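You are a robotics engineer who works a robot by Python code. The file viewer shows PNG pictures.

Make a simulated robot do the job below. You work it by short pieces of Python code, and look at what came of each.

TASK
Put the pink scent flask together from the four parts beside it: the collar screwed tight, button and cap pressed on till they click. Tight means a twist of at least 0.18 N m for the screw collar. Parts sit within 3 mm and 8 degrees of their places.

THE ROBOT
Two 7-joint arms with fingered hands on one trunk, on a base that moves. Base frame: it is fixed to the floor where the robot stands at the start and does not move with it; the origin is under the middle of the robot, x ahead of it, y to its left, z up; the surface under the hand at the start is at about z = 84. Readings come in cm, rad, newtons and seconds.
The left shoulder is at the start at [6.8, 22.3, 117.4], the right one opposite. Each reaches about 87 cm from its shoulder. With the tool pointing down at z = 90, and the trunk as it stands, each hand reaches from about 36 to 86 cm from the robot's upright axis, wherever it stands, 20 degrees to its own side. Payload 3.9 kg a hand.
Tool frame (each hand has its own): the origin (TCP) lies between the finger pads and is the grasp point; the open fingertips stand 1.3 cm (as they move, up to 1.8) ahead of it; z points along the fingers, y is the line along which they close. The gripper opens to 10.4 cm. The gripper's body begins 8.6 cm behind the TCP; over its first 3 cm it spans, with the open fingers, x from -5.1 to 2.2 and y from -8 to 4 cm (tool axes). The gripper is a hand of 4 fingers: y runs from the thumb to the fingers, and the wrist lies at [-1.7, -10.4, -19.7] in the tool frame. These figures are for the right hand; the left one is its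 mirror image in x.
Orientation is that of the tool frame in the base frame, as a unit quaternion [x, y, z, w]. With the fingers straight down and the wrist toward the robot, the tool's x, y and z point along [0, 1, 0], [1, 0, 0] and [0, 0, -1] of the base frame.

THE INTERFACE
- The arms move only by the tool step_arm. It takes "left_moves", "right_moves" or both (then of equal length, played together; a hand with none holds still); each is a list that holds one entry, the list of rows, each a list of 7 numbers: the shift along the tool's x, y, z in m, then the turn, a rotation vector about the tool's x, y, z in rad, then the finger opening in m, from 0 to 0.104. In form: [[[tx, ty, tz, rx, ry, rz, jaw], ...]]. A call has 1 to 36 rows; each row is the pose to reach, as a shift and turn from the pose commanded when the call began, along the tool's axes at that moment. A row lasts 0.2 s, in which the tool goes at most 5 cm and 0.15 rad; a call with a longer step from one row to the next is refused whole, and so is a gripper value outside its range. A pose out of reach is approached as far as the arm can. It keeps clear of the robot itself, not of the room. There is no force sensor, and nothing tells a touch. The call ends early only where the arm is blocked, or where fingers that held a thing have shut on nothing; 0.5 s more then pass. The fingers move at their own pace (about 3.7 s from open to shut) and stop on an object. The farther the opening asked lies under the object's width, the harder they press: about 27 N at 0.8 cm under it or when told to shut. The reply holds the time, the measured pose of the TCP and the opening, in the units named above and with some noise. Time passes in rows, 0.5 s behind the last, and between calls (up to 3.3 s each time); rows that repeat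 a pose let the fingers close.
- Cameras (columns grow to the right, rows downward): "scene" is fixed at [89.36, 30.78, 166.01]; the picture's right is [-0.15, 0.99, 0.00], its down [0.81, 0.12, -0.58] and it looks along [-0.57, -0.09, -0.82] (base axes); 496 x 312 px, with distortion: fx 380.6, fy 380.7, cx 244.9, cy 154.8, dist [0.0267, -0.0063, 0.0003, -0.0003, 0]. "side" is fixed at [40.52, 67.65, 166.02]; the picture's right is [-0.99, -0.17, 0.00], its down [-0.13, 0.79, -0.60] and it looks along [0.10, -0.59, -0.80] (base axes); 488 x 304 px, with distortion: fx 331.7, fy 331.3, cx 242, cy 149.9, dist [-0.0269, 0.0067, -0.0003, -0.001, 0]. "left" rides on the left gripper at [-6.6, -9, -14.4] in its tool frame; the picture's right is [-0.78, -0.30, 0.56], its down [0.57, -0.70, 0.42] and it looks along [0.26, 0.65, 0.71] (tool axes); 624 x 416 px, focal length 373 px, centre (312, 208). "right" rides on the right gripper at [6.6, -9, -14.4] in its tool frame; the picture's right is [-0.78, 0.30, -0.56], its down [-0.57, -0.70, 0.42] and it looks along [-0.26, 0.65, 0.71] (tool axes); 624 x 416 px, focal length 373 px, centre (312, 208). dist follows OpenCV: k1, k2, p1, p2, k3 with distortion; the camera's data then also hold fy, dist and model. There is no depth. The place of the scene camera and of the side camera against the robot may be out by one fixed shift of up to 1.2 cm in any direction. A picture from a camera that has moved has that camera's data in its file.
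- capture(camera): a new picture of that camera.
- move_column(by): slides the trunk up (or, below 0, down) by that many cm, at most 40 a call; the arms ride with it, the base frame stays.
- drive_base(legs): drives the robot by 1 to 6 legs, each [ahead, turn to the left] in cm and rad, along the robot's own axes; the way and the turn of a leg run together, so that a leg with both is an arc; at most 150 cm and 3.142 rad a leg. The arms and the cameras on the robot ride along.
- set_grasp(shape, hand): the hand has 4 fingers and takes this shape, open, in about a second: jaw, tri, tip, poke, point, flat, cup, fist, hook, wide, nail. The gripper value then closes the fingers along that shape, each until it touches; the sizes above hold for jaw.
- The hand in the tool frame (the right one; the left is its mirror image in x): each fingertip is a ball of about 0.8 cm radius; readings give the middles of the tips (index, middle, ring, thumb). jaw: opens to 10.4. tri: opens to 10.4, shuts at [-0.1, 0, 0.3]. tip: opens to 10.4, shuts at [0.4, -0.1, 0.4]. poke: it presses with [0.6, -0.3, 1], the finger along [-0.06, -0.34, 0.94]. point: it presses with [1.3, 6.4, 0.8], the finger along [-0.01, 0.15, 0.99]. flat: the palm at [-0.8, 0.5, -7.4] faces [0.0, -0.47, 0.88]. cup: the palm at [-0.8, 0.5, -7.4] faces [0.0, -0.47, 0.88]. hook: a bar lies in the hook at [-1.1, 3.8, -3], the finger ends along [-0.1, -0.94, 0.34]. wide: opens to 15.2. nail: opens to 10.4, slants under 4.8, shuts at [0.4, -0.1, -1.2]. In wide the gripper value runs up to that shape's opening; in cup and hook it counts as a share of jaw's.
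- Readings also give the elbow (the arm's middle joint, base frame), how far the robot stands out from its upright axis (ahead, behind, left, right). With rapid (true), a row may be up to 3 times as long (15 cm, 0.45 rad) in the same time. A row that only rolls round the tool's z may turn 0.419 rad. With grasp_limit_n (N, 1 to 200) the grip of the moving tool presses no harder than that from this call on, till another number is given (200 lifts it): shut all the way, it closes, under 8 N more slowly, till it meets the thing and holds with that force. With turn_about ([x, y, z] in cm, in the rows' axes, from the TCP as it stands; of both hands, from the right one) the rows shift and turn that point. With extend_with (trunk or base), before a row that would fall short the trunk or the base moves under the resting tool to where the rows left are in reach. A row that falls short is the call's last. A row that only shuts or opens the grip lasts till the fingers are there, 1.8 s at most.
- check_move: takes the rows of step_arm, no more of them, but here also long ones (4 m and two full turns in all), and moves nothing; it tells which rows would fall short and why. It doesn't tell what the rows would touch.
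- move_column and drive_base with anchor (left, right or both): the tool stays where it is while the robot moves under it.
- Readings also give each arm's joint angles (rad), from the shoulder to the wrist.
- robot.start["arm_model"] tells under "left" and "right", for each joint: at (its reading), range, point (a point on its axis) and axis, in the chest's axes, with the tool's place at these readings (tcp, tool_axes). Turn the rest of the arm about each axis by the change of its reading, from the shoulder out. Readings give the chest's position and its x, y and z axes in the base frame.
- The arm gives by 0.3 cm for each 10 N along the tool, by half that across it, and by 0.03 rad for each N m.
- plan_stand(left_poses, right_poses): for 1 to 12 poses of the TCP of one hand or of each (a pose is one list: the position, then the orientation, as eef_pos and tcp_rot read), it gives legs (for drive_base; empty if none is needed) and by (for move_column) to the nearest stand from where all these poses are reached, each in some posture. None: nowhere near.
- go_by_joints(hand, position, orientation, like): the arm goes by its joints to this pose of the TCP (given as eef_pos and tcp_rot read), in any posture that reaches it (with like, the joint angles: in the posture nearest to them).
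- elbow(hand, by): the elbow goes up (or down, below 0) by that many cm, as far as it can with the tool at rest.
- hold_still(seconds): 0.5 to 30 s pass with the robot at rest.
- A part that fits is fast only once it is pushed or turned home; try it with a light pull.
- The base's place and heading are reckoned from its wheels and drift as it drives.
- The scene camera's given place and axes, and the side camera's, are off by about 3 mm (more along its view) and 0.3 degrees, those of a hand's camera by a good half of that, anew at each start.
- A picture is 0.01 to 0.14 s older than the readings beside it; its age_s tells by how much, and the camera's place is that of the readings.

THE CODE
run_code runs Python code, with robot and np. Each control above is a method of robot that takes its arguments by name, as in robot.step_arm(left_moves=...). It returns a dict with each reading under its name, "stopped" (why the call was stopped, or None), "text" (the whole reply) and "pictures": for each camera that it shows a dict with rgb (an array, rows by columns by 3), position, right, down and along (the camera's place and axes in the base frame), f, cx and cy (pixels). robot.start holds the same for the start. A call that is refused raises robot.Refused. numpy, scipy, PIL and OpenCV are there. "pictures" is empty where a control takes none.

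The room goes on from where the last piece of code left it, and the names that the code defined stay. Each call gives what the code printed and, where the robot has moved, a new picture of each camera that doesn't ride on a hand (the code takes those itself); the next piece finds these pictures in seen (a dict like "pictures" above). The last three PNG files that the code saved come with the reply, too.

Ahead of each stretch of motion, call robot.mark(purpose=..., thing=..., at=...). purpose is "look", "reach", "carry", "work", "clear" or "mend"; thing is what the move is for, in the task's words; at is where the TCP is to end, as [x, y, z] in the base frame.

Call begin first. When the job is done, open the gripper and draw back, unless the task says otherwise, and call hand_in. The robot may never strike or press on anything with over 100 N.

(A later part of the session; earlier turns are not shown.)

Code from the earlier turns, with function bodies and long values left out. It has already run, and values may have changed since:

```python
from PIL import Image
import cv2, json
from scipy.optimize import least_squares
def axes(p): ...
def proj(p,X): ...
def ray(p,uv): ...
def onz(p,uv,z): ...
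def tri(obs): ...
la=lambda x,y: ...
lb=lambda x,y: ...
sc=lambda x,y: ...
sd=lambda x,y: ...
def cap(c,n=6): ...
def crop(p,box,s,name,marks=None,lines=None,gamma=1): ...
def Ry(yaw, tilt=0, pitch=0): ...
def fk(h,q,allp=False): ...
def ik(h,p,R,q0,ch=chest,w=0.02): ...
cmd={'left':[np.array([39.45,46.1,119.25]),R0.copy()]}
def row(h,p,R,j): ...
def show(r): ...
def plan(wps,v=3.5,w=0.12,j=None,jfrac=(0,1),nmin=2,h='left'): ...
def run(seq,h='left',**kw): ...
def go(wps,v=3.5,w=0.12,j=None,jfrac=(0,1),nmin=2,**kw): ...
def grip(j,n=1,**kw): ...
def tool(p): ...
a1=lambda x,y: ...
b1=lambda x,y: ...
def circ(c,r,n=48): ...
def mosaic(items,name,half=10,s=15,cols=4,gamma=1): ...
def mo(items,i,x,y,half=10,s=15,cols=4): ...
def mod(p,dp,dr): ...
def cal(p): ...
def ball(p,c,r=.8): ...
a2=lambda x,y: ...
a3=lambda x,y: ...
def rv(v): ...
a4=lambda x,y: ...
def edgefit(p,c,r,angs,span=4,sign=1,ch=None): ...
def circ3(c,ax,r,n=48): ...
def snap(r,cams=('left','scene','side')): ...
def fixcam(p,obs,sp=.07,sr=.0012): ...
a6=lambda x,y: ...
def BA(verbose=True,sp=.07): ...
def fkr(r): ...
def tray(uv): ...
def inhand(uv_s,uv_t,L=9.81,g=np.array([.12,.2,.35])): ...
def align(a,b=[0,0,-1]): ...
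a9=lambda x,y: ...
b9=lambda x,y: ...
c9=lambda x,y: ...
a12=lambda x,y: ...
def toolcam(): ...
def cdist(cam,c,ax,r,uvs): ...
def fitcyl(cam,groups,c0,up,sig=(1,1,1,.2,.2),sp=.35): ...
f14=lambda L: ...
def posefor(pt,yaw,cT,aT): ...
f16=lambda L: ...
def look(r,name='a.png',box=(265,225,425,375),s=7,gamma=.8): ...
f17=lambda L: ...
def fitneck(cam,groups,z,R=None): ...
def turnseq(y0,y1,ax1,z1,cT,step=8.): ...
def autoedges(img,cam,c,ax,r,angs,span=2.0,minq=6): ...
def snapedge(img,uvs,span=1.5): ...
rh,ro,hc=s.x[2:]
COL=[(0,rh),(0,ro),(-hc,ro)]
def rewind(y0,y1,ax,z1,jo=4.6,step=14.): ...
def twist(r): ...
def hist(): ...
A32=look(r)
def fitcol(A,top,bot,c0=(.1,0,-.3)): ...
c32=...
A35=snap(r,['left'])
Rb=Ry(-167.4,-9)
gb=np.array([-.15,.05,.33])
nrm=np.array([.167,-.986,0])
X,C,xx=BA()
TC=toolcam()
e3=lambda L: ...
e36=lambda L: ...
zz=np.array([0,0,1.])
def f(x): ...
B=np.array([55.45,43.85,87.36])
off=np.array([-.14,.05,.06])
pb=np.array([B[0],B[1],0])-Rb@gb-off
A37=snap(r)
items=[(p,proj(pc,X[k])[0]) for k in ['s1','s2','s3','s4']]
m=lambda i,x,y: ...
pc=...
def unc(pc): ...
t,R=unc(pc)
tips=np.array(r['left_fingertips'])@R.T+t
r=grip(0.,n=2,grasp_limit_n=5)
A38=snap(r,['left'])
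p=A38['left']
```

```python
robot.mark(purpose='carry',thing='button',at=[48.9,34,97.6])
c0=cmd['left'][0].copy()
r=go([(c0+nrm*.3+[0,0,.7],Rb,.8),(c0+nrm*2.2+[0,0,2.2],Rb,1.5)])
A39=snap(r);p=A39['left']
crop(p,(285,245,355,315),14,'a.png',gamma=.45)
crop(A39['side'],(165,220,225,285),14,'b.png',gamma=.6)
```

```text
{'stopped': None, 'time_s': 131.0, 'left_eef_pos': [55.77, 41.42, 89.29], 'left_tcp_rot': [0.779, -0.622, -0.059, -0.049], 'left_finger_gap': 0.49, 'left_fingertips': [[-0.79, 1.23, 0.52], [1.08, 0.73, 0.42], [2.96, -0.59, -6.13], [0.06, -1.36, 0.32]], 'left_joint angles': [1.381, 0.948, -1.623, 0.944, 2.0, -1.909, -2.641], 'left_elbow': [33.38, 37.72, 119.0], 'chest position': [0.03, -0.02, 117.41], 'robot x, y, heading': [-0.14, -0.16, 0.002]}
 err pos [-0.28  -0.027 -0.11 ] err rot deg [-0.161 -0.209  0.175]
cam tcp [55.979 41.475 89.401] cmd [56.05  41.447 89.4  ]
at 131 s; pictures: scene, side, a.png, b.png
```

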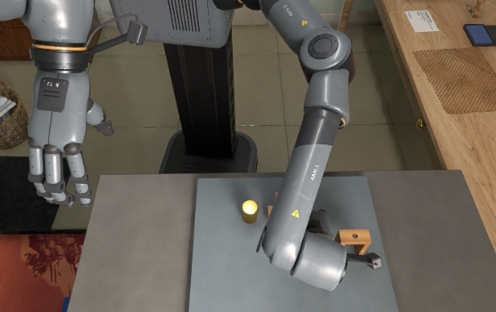

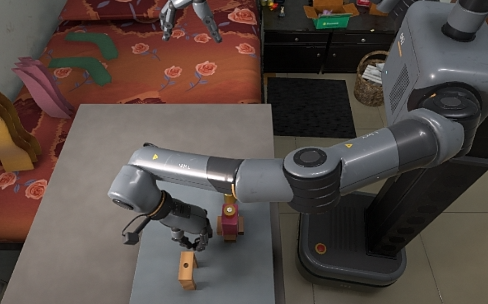

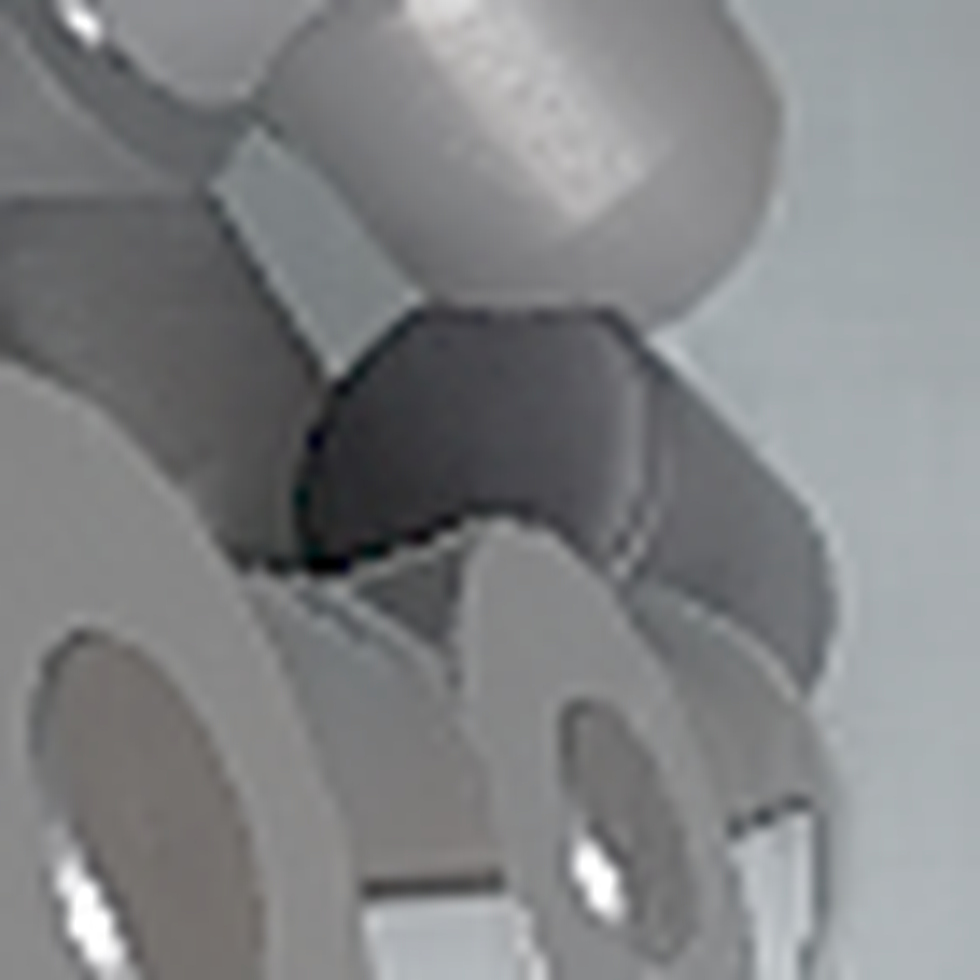

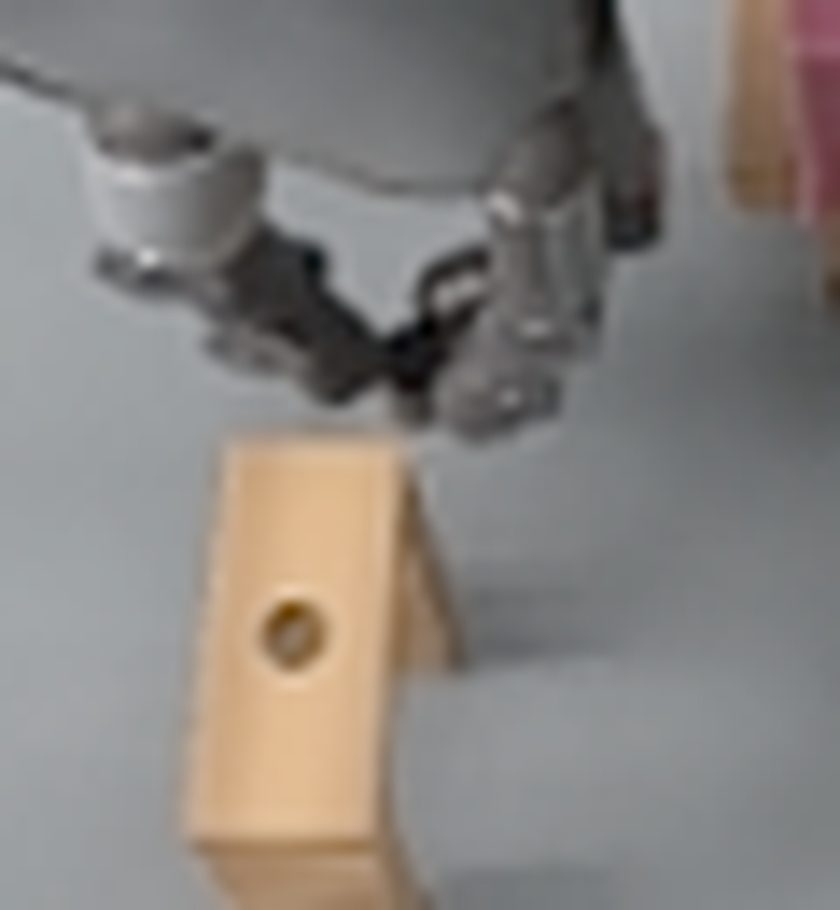

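```python
e39=lambda L:[np.array([285+x/14,245+y/14]) for x,y in L]
def raydist(cam,uv,c,a):
    o,d=ray(cam,uv);n=np.cross(d,a);return abs((c-o)@n)/np.linalg.norm(n)
def fitbtn(img,top,side,bot,tips,x0,sig=(.15,.15,.08,.08,.08),rb=.71,hb=1.42):
    top=snapedge(img,top);side=snapedge(img,side);bot=snapedge(img,bot);tips=np.array(tips)[[0,1,3]]
    un=lambda x:(x[:3],np.r_[x[3:5],-1]/np.linalg.norm(np.r_[x[3:5],-1]))
    def f(x):
        c,a=un(x);dd=np.linalg.norm(np.cross(tips-c,a),axis=1)
        return np.r_[(x-x0)/np.array(sig),cdist(TC,c-a*.04,a,rb,top)/.35,cdist(TC,c-a*hb,a,rb,bot)/.35,[(raydist(TC,uv,c,a)-rb)/.018 for uv in side],(dd-dd.mean()+[-.02,-.02,.04])/.06]
    s=least_squares(f,x0);print(s.x,np.sqrt(np.diag(np.linalg.inv(s.jac.T@s.jac))),s.cost);return un(s.x)
bc,ba=fitbtn(p['rgb'],e39([(295,530),(297,470),(318,415),(350,365),(395,325)]),e39([(680,375),(720,420),(760,465)]),e39([(800,510),(825,555),(836,610),(828,660),(812,692)]),r['left_fingertips'],np.array([-.16,.03,-.05,-.158,0]))
print('bottom',bc-ba*1.42)
crop(p,(285,245,355,315),14,'a.png',gamma=.45,lines=[proj(TC,circ3(bc+ba*h,ba,.71)) for h in (-.04,-1.42)])
# stem place from the picture taken on release
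crop(A35['left'],(265,225,425,375),7,'b.png',gamma=.8)
```

```text
[-0.209  0.056 -0.172 -0.151  0.059] [0.029 0.043 0.045 0.019 0.038] 2.40615669178492
bottom [ 0.002 -0.027  1.23 ]
at 131 s; pictures: a.png, b.png
```

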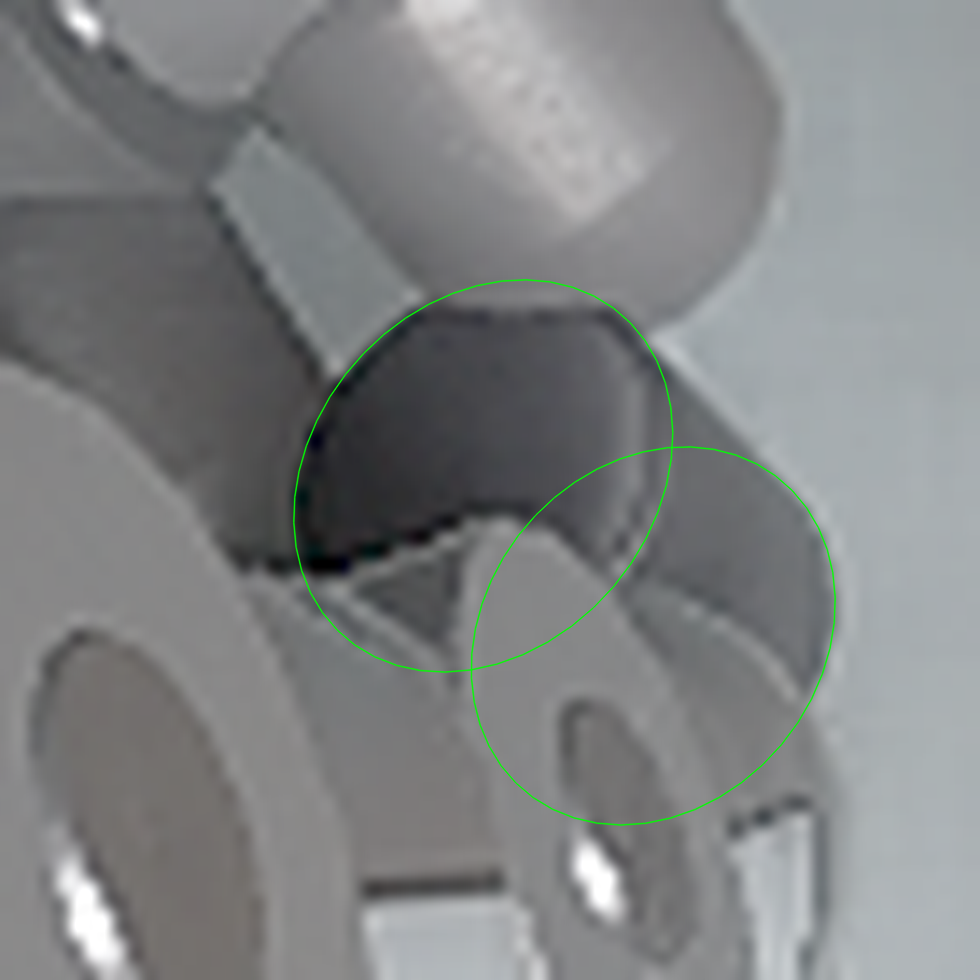

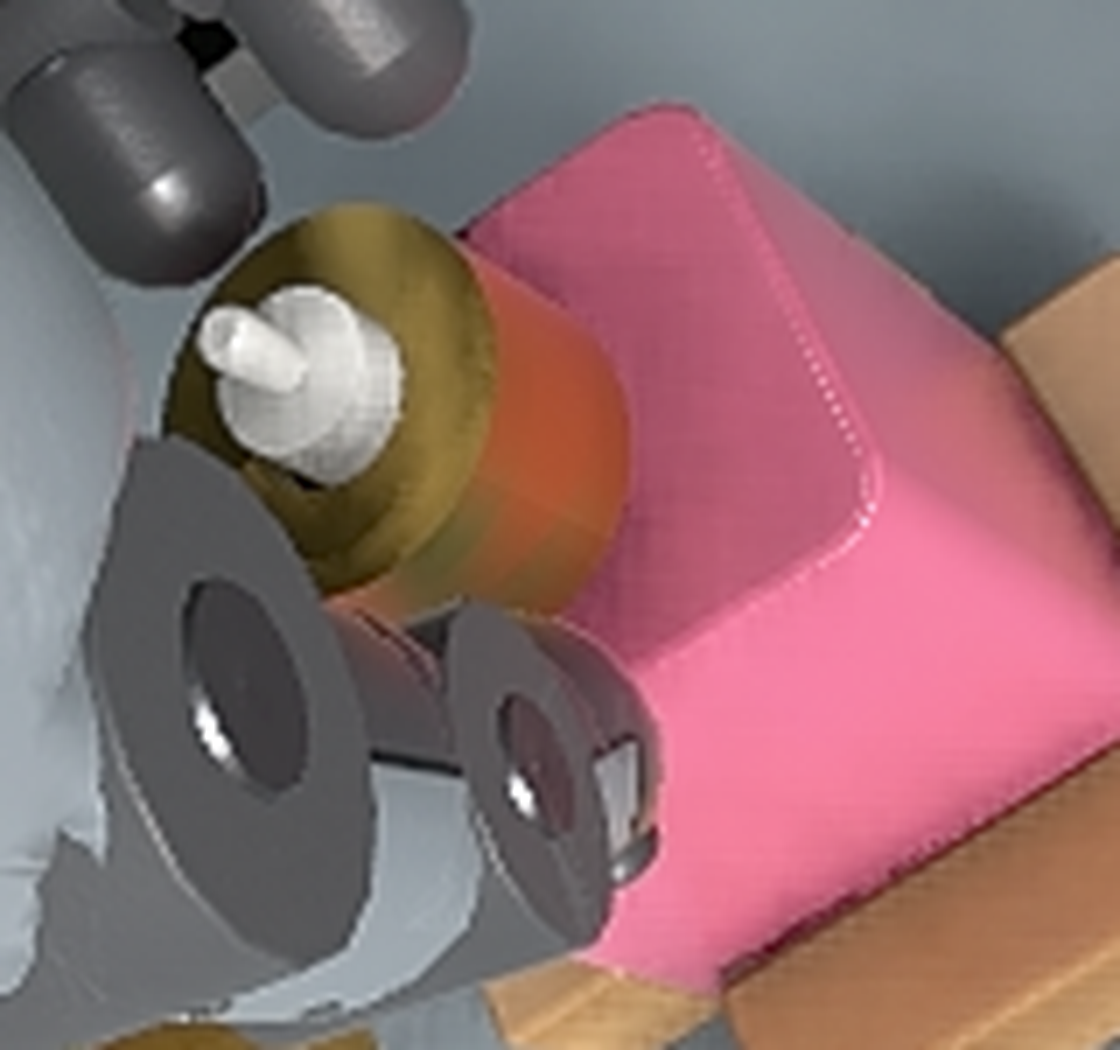

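```python
c35,a35=fitcol(A35,[(165,420),(180,345),(218,280),(280,225),(360,204),(430,221),(480,280),(496,365),(478,460),(425,545),(345,590)],[(590,332),(620,380),(632,445),(620,515),(585,585),(555,613)])
t35,R35=tool(A35['left']);print('collar',t35+R35@c35)
o,d=tray(f17([(222,336)])[0])
for hs in (1.3,1.4,1.5):
    sT=o+d*(c35[2]-hs-o[2])/d[2];print(hs,'stem',t35+R35@sT,'e',R35@(sT-c35))
o,d=tray(f17([(221,313)])[0]);t32,R32=tool(A32['left'])
for hs in (1.3,1.4,1.5):
    sT=o+d*(c32[2]-hs-o[2])/d[2];print(hs,'e32',R32@(sT-c32))
print('side',onz(C['side'],np.array([150+716/9,200+96/9]),95.5),onz(C['side'],np.array([150+714/9,200+87/9]),96.1))
bT=np.array([0,-.02,1.26]);ba=np.array([-.153,.035,-.988]);ba/=np.linalg.norm(ba)
off=np.array([-.17,0,.03])
pt,Rt=posefor([48.56,34.17,97.45],-167.4,bT,ba);pt=pt-off
c0=cmd['left'][0].copy()
r=go([([55.6,40.3,96.5],Rb),([52.5,37.3,100.0],Rt),(pt+[.2,.15,1],Rt,2.5),(pt,Rt,1)])
A40=look(r,gamma=.6)
```

```text
fit [ 0.078 -0.068 -0.486 -0.002  0.   ] sd [0.021 0.031 0.051 0.008 0.008] cost 2.7
collar [48.661 34.135 95.633]
1.3 stem [48.699 34.241 96.932] e [0.038 0.106 1.3  ]
1.4 stem [48.763 34.302 97.032] e [0.102 0.167 1.399]
1.5 stem [48.827 34.362 97.132] e [0.166 0.227 1.499]
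1.3 e32 [0.008 0.115 1.299]
1.4 e32 [0.037 0.199 1.399]
1.5 e32 [0.066 0.283 1.499]
side [48.666 34.126 95.5  ] [48.694 34.17  96.1  ]
{'stopped': None, 'time_s': 133.1, 'left_eef_pos': [48.59, 34.18, 98.77], 'left_tcp_rot': [0.779, -0.622, -0.073, -0.034], 'left_finger_gap': 0.5, 'left_fingertips': [[-0.78, 1.07, 0.45], [1.08, 0.73, 0.42], [2.98, -0.38, -6.07], [0.06, -1.36, 0.32]], 'left_joint angles': [1.649, 1.251, -1.71, 1.557, 2.262, -1.913, -2.285], 'left_elbow': [28.24, 42.04, 127.31], 'chest position': [0.03, -0.12, 117.35], 'robot x, y, heading': [-0.14, -0.16, 0.002]}
 err pos [-0.206  0.193  0.105] err rot deg [0.137 0.199 0.198]
cam tcp [48.548 34.064 98.601] cmd [48.796 33.987 98.665]
fk [48.586 33.929 98.655]
at 133 s; pictures: scene, side, a.png, c.png
```

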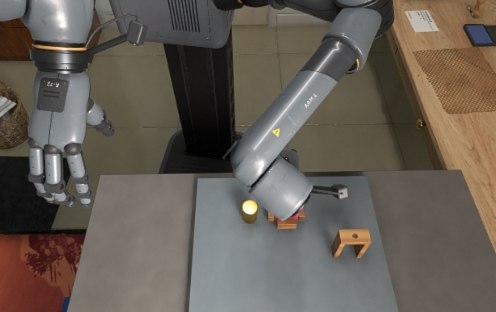

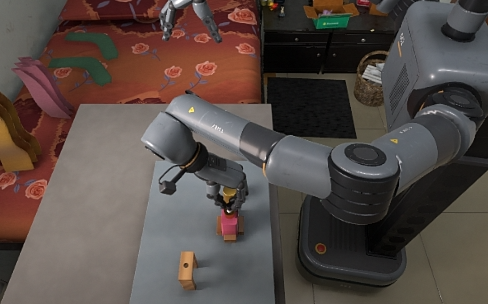

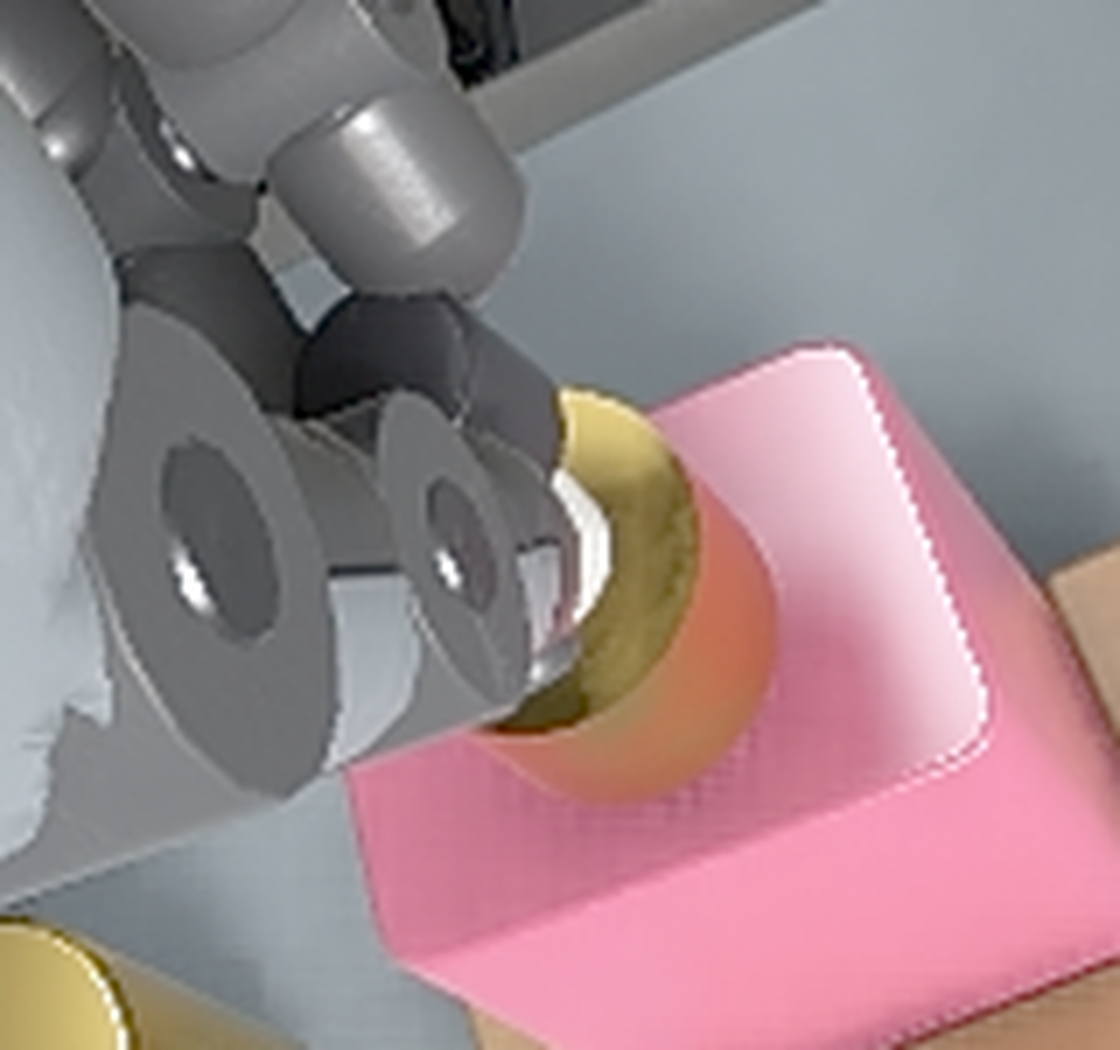

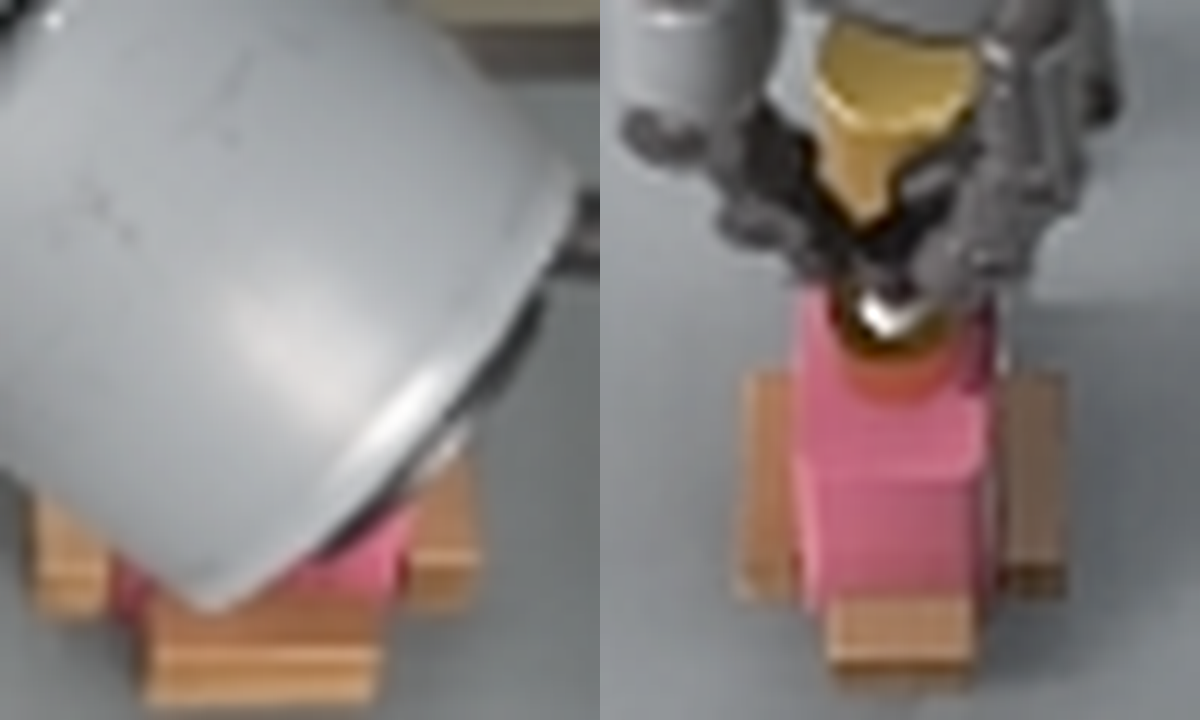

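```python
def fitcol2(A,top,bot,ztop=95.6,sz=.08):
    r=A['r'];t,R=tool(A['left']);tz=np.mean([t[2],r['left_eef_pos'][2],fkr(r)[0][2]]);a=R.T@zz
    top=snapedge(A['left']['rgb'],f17(top));bot=snapedge(A['left']['rgb'],f17(bot)) if bot else []
    f=lambda c:np.r_[(tz+(R@c)[2]-ztop)/sz,cdist(TC,c,a,ro,top)/.35,cdist(TC,c-a*hc,a,ro,bot)/.35]
    s=least_squares(f,-a*(tz-ztop));print('collar tool',s.x,np.sqrt(np.diag(np.linalg.inv(s.jac.T@s.jac))),round(s.cost,1),'world',np.r_[t[:2],tz]+R@s.x);return s.x,a,R
c40,a40,R=fitcol2(A40,[(570,389),(620,398),(662,435),(690,490),(698,555),(682,625),(640,688),(580,725),(520,735),(490,730)],[(745,530),(770,575),(778,630),(762,695),(722,755),(670,792),(610,803),(565,790)])
bc,ba2=fitbtn(A40['left']['rgb'],f17([(294,402),(295,372),(306,343),(323,318),(345,298)]),f17([(486,325),(506,347),(526,369)]),f17([(546,392),(559,414),(564,440),(560,462)]),r['left_fingertips'],np.array([-.19,.04,-.12,-.155,0.02]))
bT=bc-ba2*1.42;print('bottom',bT,'axis world',R@ba2)
print('stem - button bottom',R@(c40-bT)+[0,.075,1.25])
crop(A40['left'],(290,255,390,350),11,'a.png',gamma=.6,lines=[proj(TC,circ3(bc+ba2*h,ba2,.71)) for h in (-.04,-1.42)]+[proj(TC,circ3(c40+a40*h,a40,r_)) for h,r_ in COL[1:]]+[proj(TC,circ3(c40+R.T@[0,.075,h],a40,r_)) for h,r_ in [(0,.55),(.5,.55),(1.25,.2)]])
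crop(A40['side'],(215,195,245,225),30,'b.png',gamma=.5)
```

```text
collar tool [ 0.504 -0.085  2.975] [0.021 0.027 0.062] 3.1 world [48.534 34.011 95.658]
[-0.266  0.004 -0.219 -0.13   0.023] [0.031 0.044 0.047 0.02  0.038] 11.496035453990878
bottom [-0.084 -0.029  1.189] axis world [ 0.019 -0.019  1.   ]
stem - button bottom [ 0.058 -0.231 -0.605]
at 133 s; pictures: a.png, b.png
```

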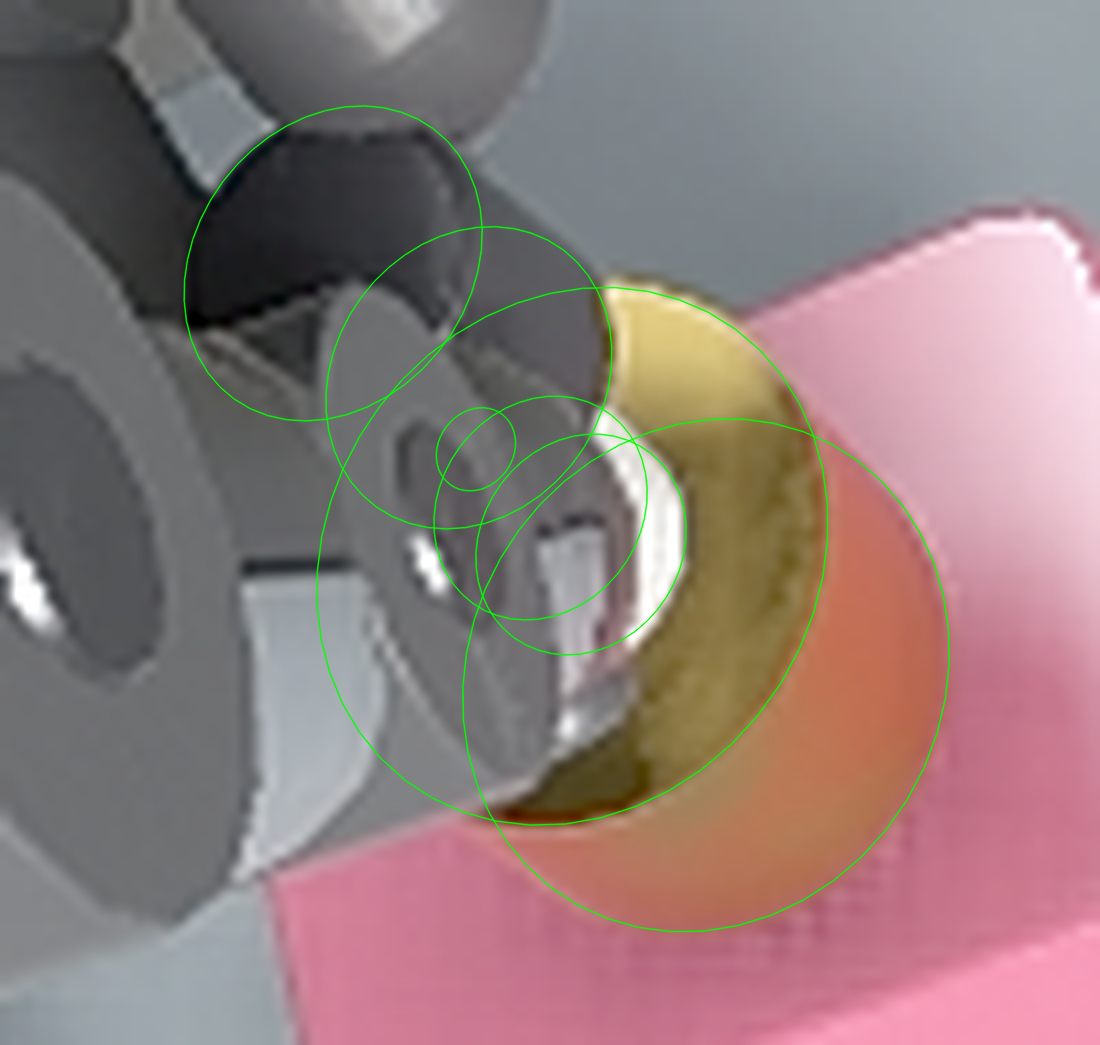

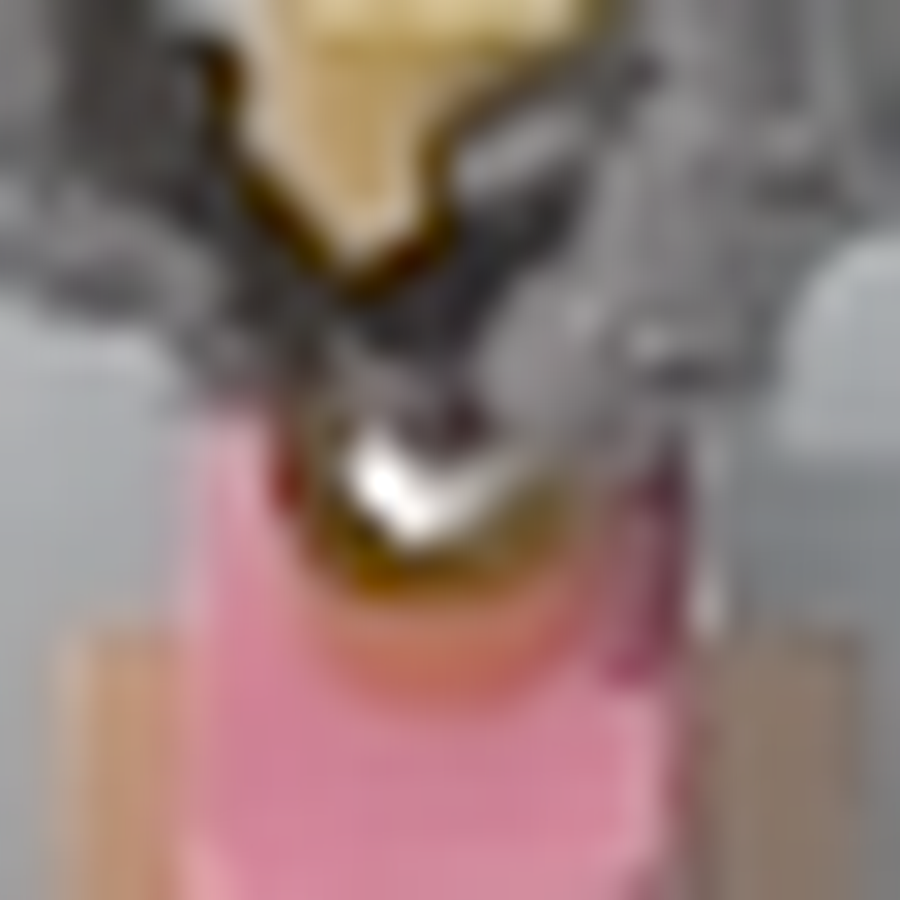

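```python
c0=cmd['left'][0].copy()
r=run([(c0+[.04,-.12,-.2],Rt,0),(c0+[.06,-.2,-.4],Rt,0)])
A41=look(r,gamma=.6)
```

```text
{'stopped': None, 'time_s': 133.9, 'left_eef_pos': [48.78, 33.78, 98.39], 'left_tcp_rot': [0.779, -0.622, -0.073, -0.034], 'left_finger_gap': 0.46, 'left_fingertips': [[-0.84, 1.19, 0.37], [1.08, 0.73, 0.42], [3.08, -0.7, -6.15], [-0.06, -1.26, 0.34]], 'left_joint angles': [1.642, 1.241, -1.709, 1.553, 2.26, -1.906, -2.281], 'left_elbow': [28.45, 42.01, 126.9], 'chest position': [0.01, -0.14, 117.35], 'robot x, y, heading': [-0.14, -0.16, 0.002]}
 err pos [-0.076 -0.007  0.125] err rot deg [0.137 0.199 0.198]
cam tcp [48.688 33.808 98.268] cmd [48.856 33.787 98.265]
fk [48.673 33.659 98.271]
at 134 s; pictures: scene, side, a.png, c.png
```

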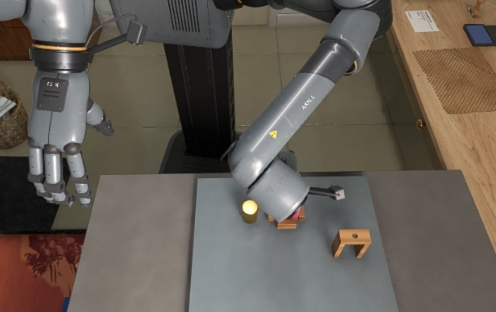

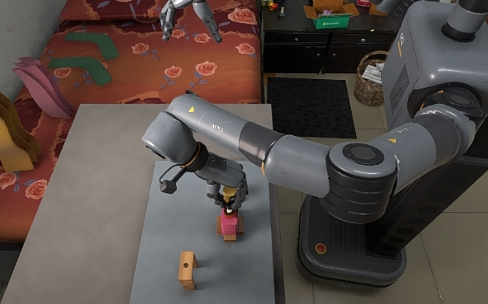

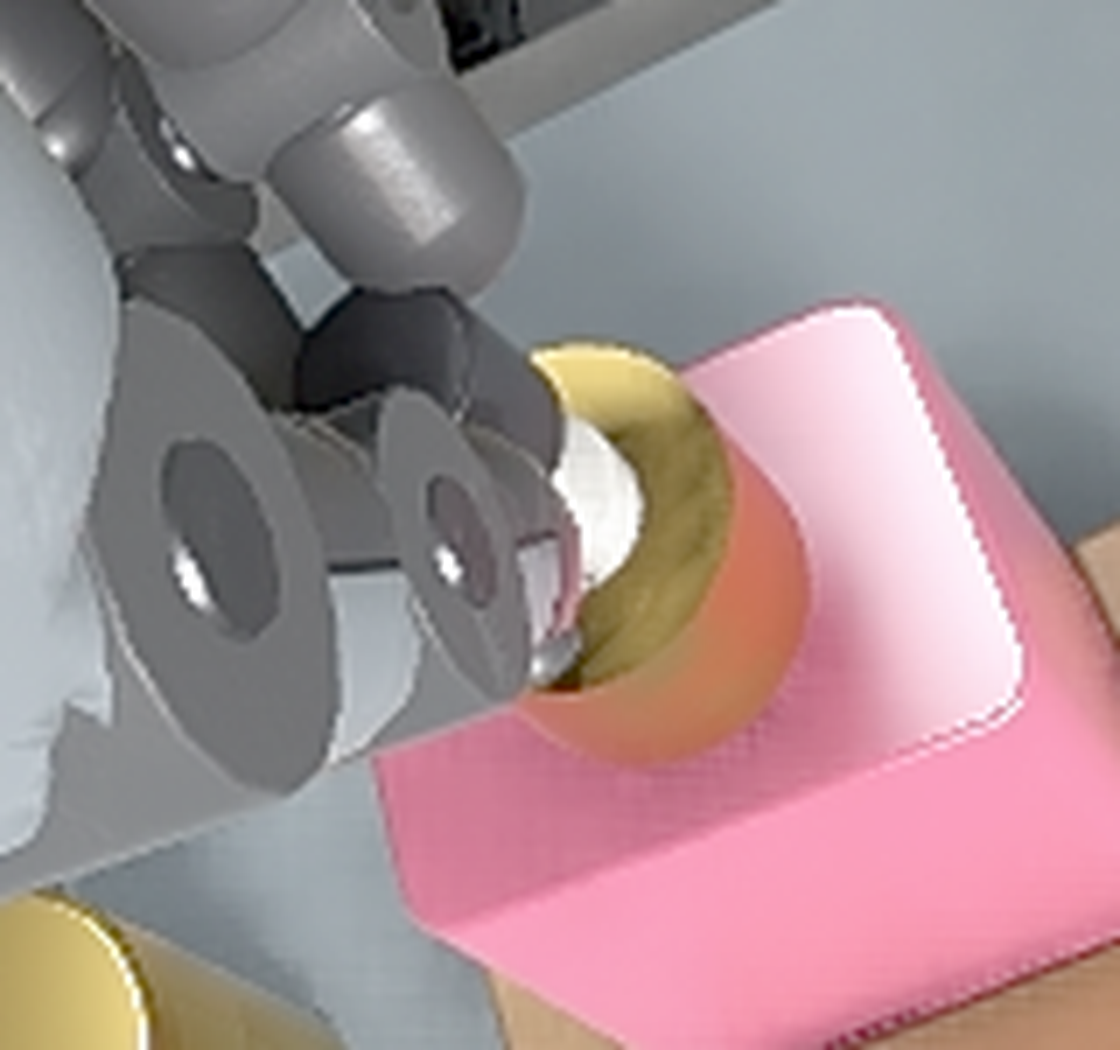

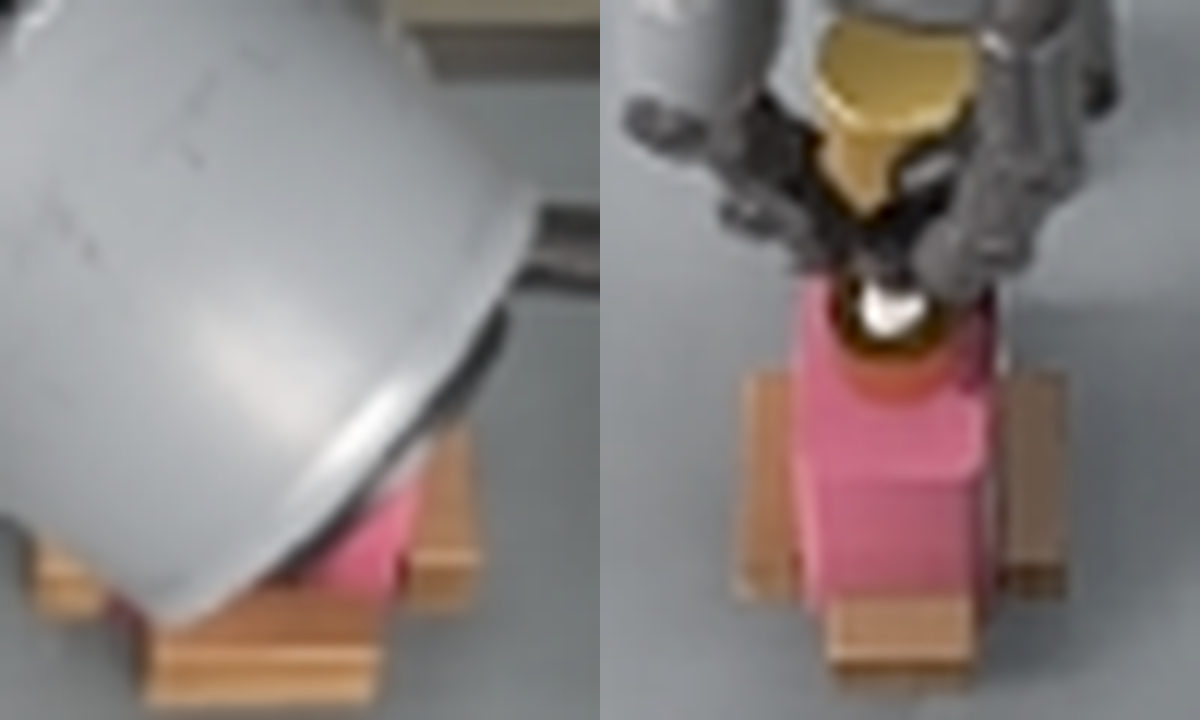

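```python
c41,a41,R=fitcol2(A41,[(540,351),(590,342),(645,353),(692,393),(722,445),(733,510),(718,580),(675,643),(615,683),(560,693)],[(775,485),(802,532),(811,590),(796,655),(757,715),(705,752),(645,765),(595,752)])
bc,ba2=fitbtn(A41['left']['rgb'],f17([(296,400),(297,368),(308,339),(325,314),(348,293)]),f17([(489,321),(509,343),(526,361)]),f17([(547,386),(561,410),(566,436),(562,460)]),r['left_fingertips'],np.array([-.23,.04,-.12,-.155,0.02]),sig=(.15,.15,.04,.08,.08))
bT=bc-ba2*1.42;print('bottom',bT,'axis world',R@ba2)
print('stem - button bottom',R@(c41-bT)+[0,.075,1.25])
Nc=np.array([48.666,34.126,95.5]);o=C['side']['position'];Nc=Nc+(o-Nc)*(.1/(o-Nc)[2]);bw=Nc-R@(c41-bT)
crop(A41['side'],(215,195,245,225),30,'b.png',gamma=.5,lines=[proj(C['side'],circ(bw,.71)),proj(C['side'],circ(bw+[0,0,1.4],.71)),proj(C['side'],circ(Nc,1.34))])
```

```text
collar tool [ 0.018 -0.093  2.623] [0.019 0.026 0.058] 7.2 world [48.598 34.178 95.712]
[-0.212  0.087 -0.139 -0.091  0.031] [0.028 0.035 0.032 0.022 0.037] 2.290356755169908
bottom [-0.084  0.043  1.275] axis world [ 0.021 -0.059  0.998]
stem - button bottom [ 0.059  0.195 -0.103]
at 134 s; pictures: b.png
```

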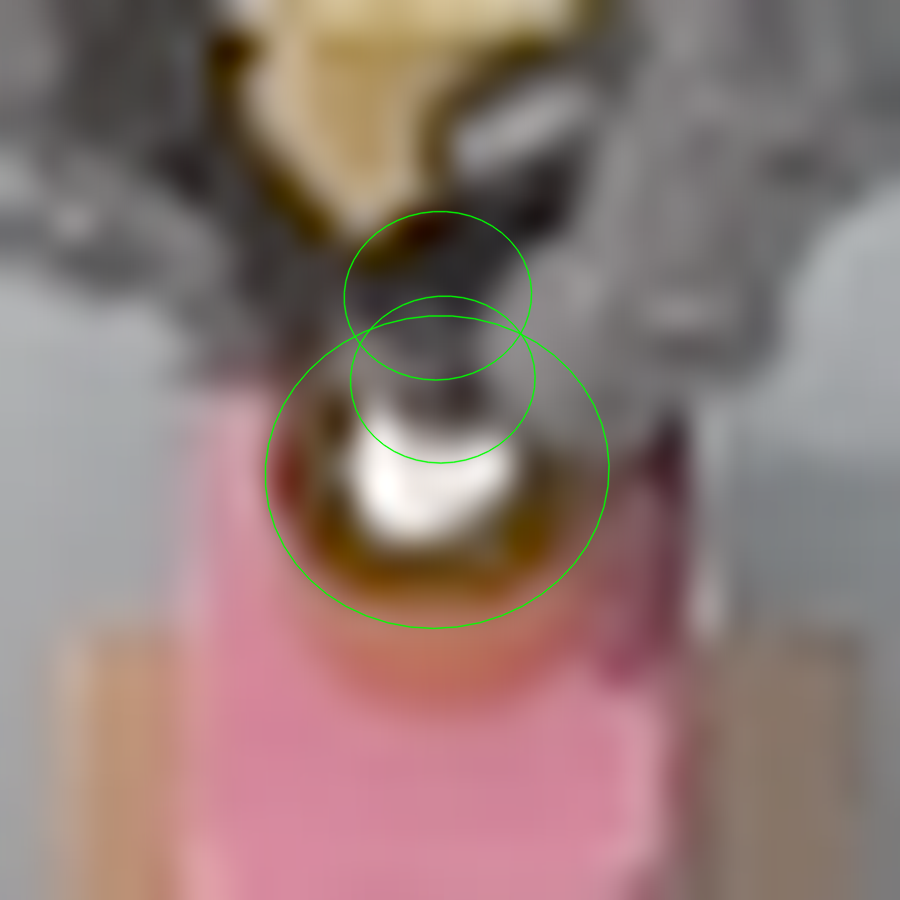

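```python
c0=cmd['left'][0].copy()
r=run([(c0+[.01,.13,0],Rt,0)])
A42=look(r,gamma=.6)
def shiftof(Aa,Ab,box):
    f=lambda A:cv2.resize(A['left']['rgb'][box[1]-12:box[3]+12,box[0]-12:box[2]+12],None,fx=8,fy=8,interpolation=cv2.INTER_CUBIC)
    m=cv2.matchTemplate(f(Ab),f(Aa)[96:-96,96:-96],cv2.TM_CCOEFF_NORMED);_,v,_,l=cv2.minMaxLoc(m);return (np.array(l)-96)/8,v
T41=np.array([(540,351),(590,342),(645,353),(692,393),(722,445),(733,510),(718,580),(675,643),(615,683)]);B41=np.array([(775,485),(802,532),(811,590),(796,655),(757,715),(705,752),(645,765),(595,752)])
d,v=shiftof(A41,A42,(356,280,385,335));print(d,v)
c42,a42,R=fitcol2(A42,[tuple(q) for q in T41[1:]+7*d],[tuple(q) for q in B41+7*d])
print('stem - button bottom',R@(c42-bT)+[0,.075,1.25])
```

```text
{'stopped': None, 'time_s': 134.3, 'left_eef_pos': [48.71, 33.92, 98.35], 'left_tcp_rot': [0.779, -0.622, -0.073, -0.034], 'left_finger_gap': 0.46, 'left_fingertips': [[-0.84, 1.19, 0.37], [1.08, 0.73, 0.42], [3.08, -0.7, -6.15], [-0.06, -1.26, 0.34]], 'left_joint angles': [1.642, 1.243, -1.709, 1.552, 2.26, -1.906, -2.283], 'left_elbow': [28.45, 42.01, 126.9], 'chest position': [0.01, -0.14, 117.35], 'robot x, y, heading': [-0.14, -0.16, 0.002]}
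 err pos [-0.156  0.003  0.085] err rot deg [0.137 0.199 0.198]
cam tcp [48.703 33.851 98.303] cmd [48.866 33.917 98.265]
fk [48.682 33.745 98.292]
[-1.5    0.125] 0.9916148781776428
collar tool [ 0.106 -0.052  2.615] [0.02  0.028 0.063] 7.0 world [48.596 34.126 95.714]
stem - button bottom [ 0.042  0.101 -0.106]
at 134 s; pictures: scene, side, a.png, c.png
```

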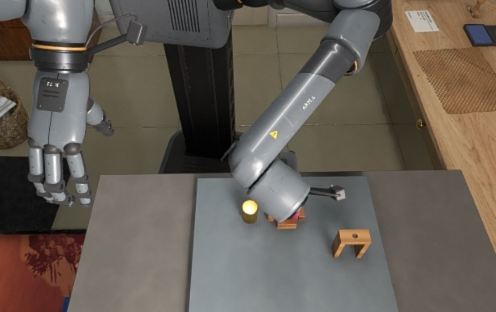

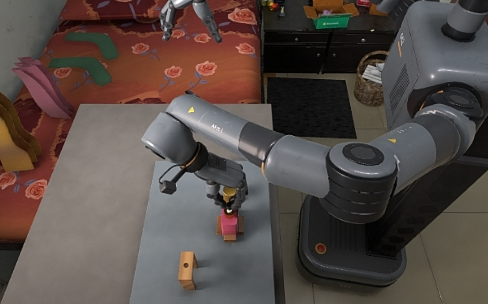

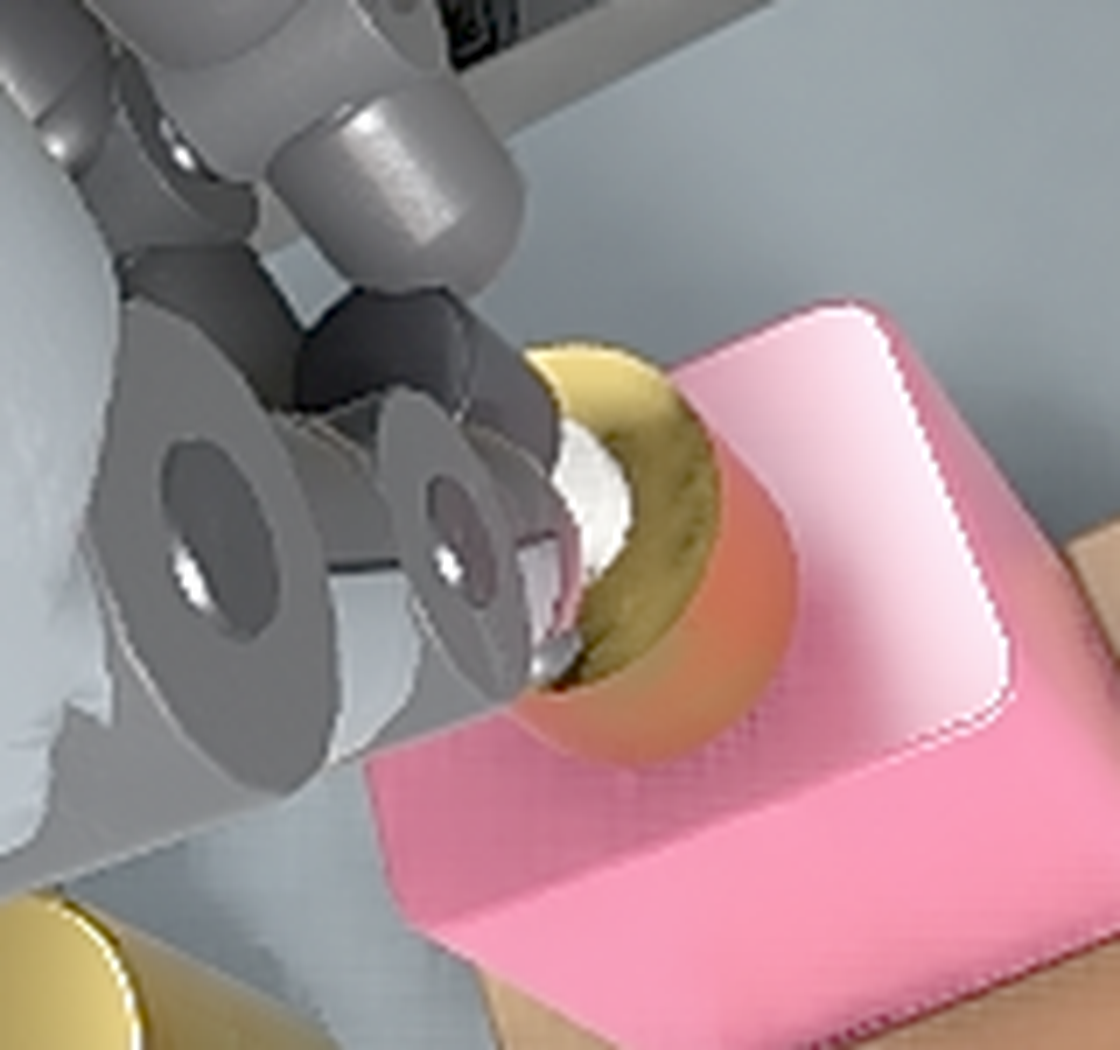

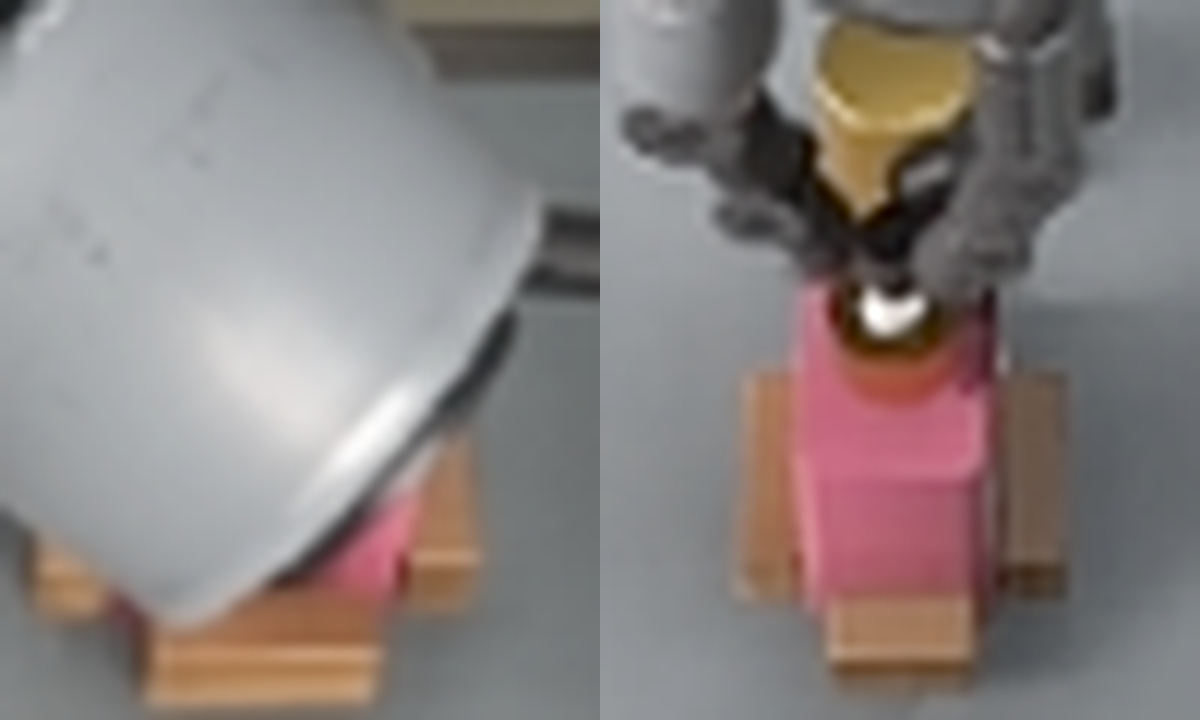

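```python
c0=cmd['left'][0].copy()
r=run([(c0+[0,.05,-.12],Rt,0),(c0+[0,.05,-.28],Rt,0),(c0+[0,.05,-.44],Rt,0),(c0+[0,.05,-.6],Rt,0)])
A43=look(r,gamma=.6)
d,v=shiftof(A41,A43,(356,280,385,335));print(d,v)
c43,a43,R=fitcol2(A43,[tuple(q) for q in T41[1:]+7*d],[tuple(q) for q in B41+7*d])
print('stem - button bottom',R@(c43-bT)+[0,.075,1.25])
Image.fromarray(np.hstack([crop(A['left'],(295,250,375,330),8,None,gamma=.5) for A in (A42,A43)])).save('b.png')
```

```text
{'stopped': None, 'time_s': 135.4, 'left_eef_pos': [48.8, 33.91, 97.79], 'left_tcp_rot': [0.779, -0.622, -0.073, -0.034], 'left_finger_gap': 0.46, 'left_fingertips': [[-0.84, 1.19, 0.37], [1.08, 0.73, 0.42], [3.08, -0.7, -6.15], [-0.06, -1.26, 0.34]], 'left_joint angles': [1.632, 1.239, -1.709, 1.55, 2.251, -1.899, -2.288], 'left_elbow': [28.34, 42.16, 126.54], 'chest position': [-0.0, -0.14, 117.36], 'robot x, y, heading': [-0.14, -0.16, 0.002]}
 err pos [-0.066 -0.057  0.125] err rot deg [0.137 0.199 0.198]
cam tcp [48.714 33.997 97.66 ] cmd [48.866 33.967 97.665]
fk [48.721 33.84  97.805]
[-7.75 -4.  ] 0.936773419380188
collar tool [0.196 0.128 2.274] [0.021 0.029 0.061] 23.0 world [48.47  34.098 95.481]
stem - button bottom [-0.094 -0.074  0.223]
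at 135 s; pictures: scene, side, a.png, c.png, b.png
```

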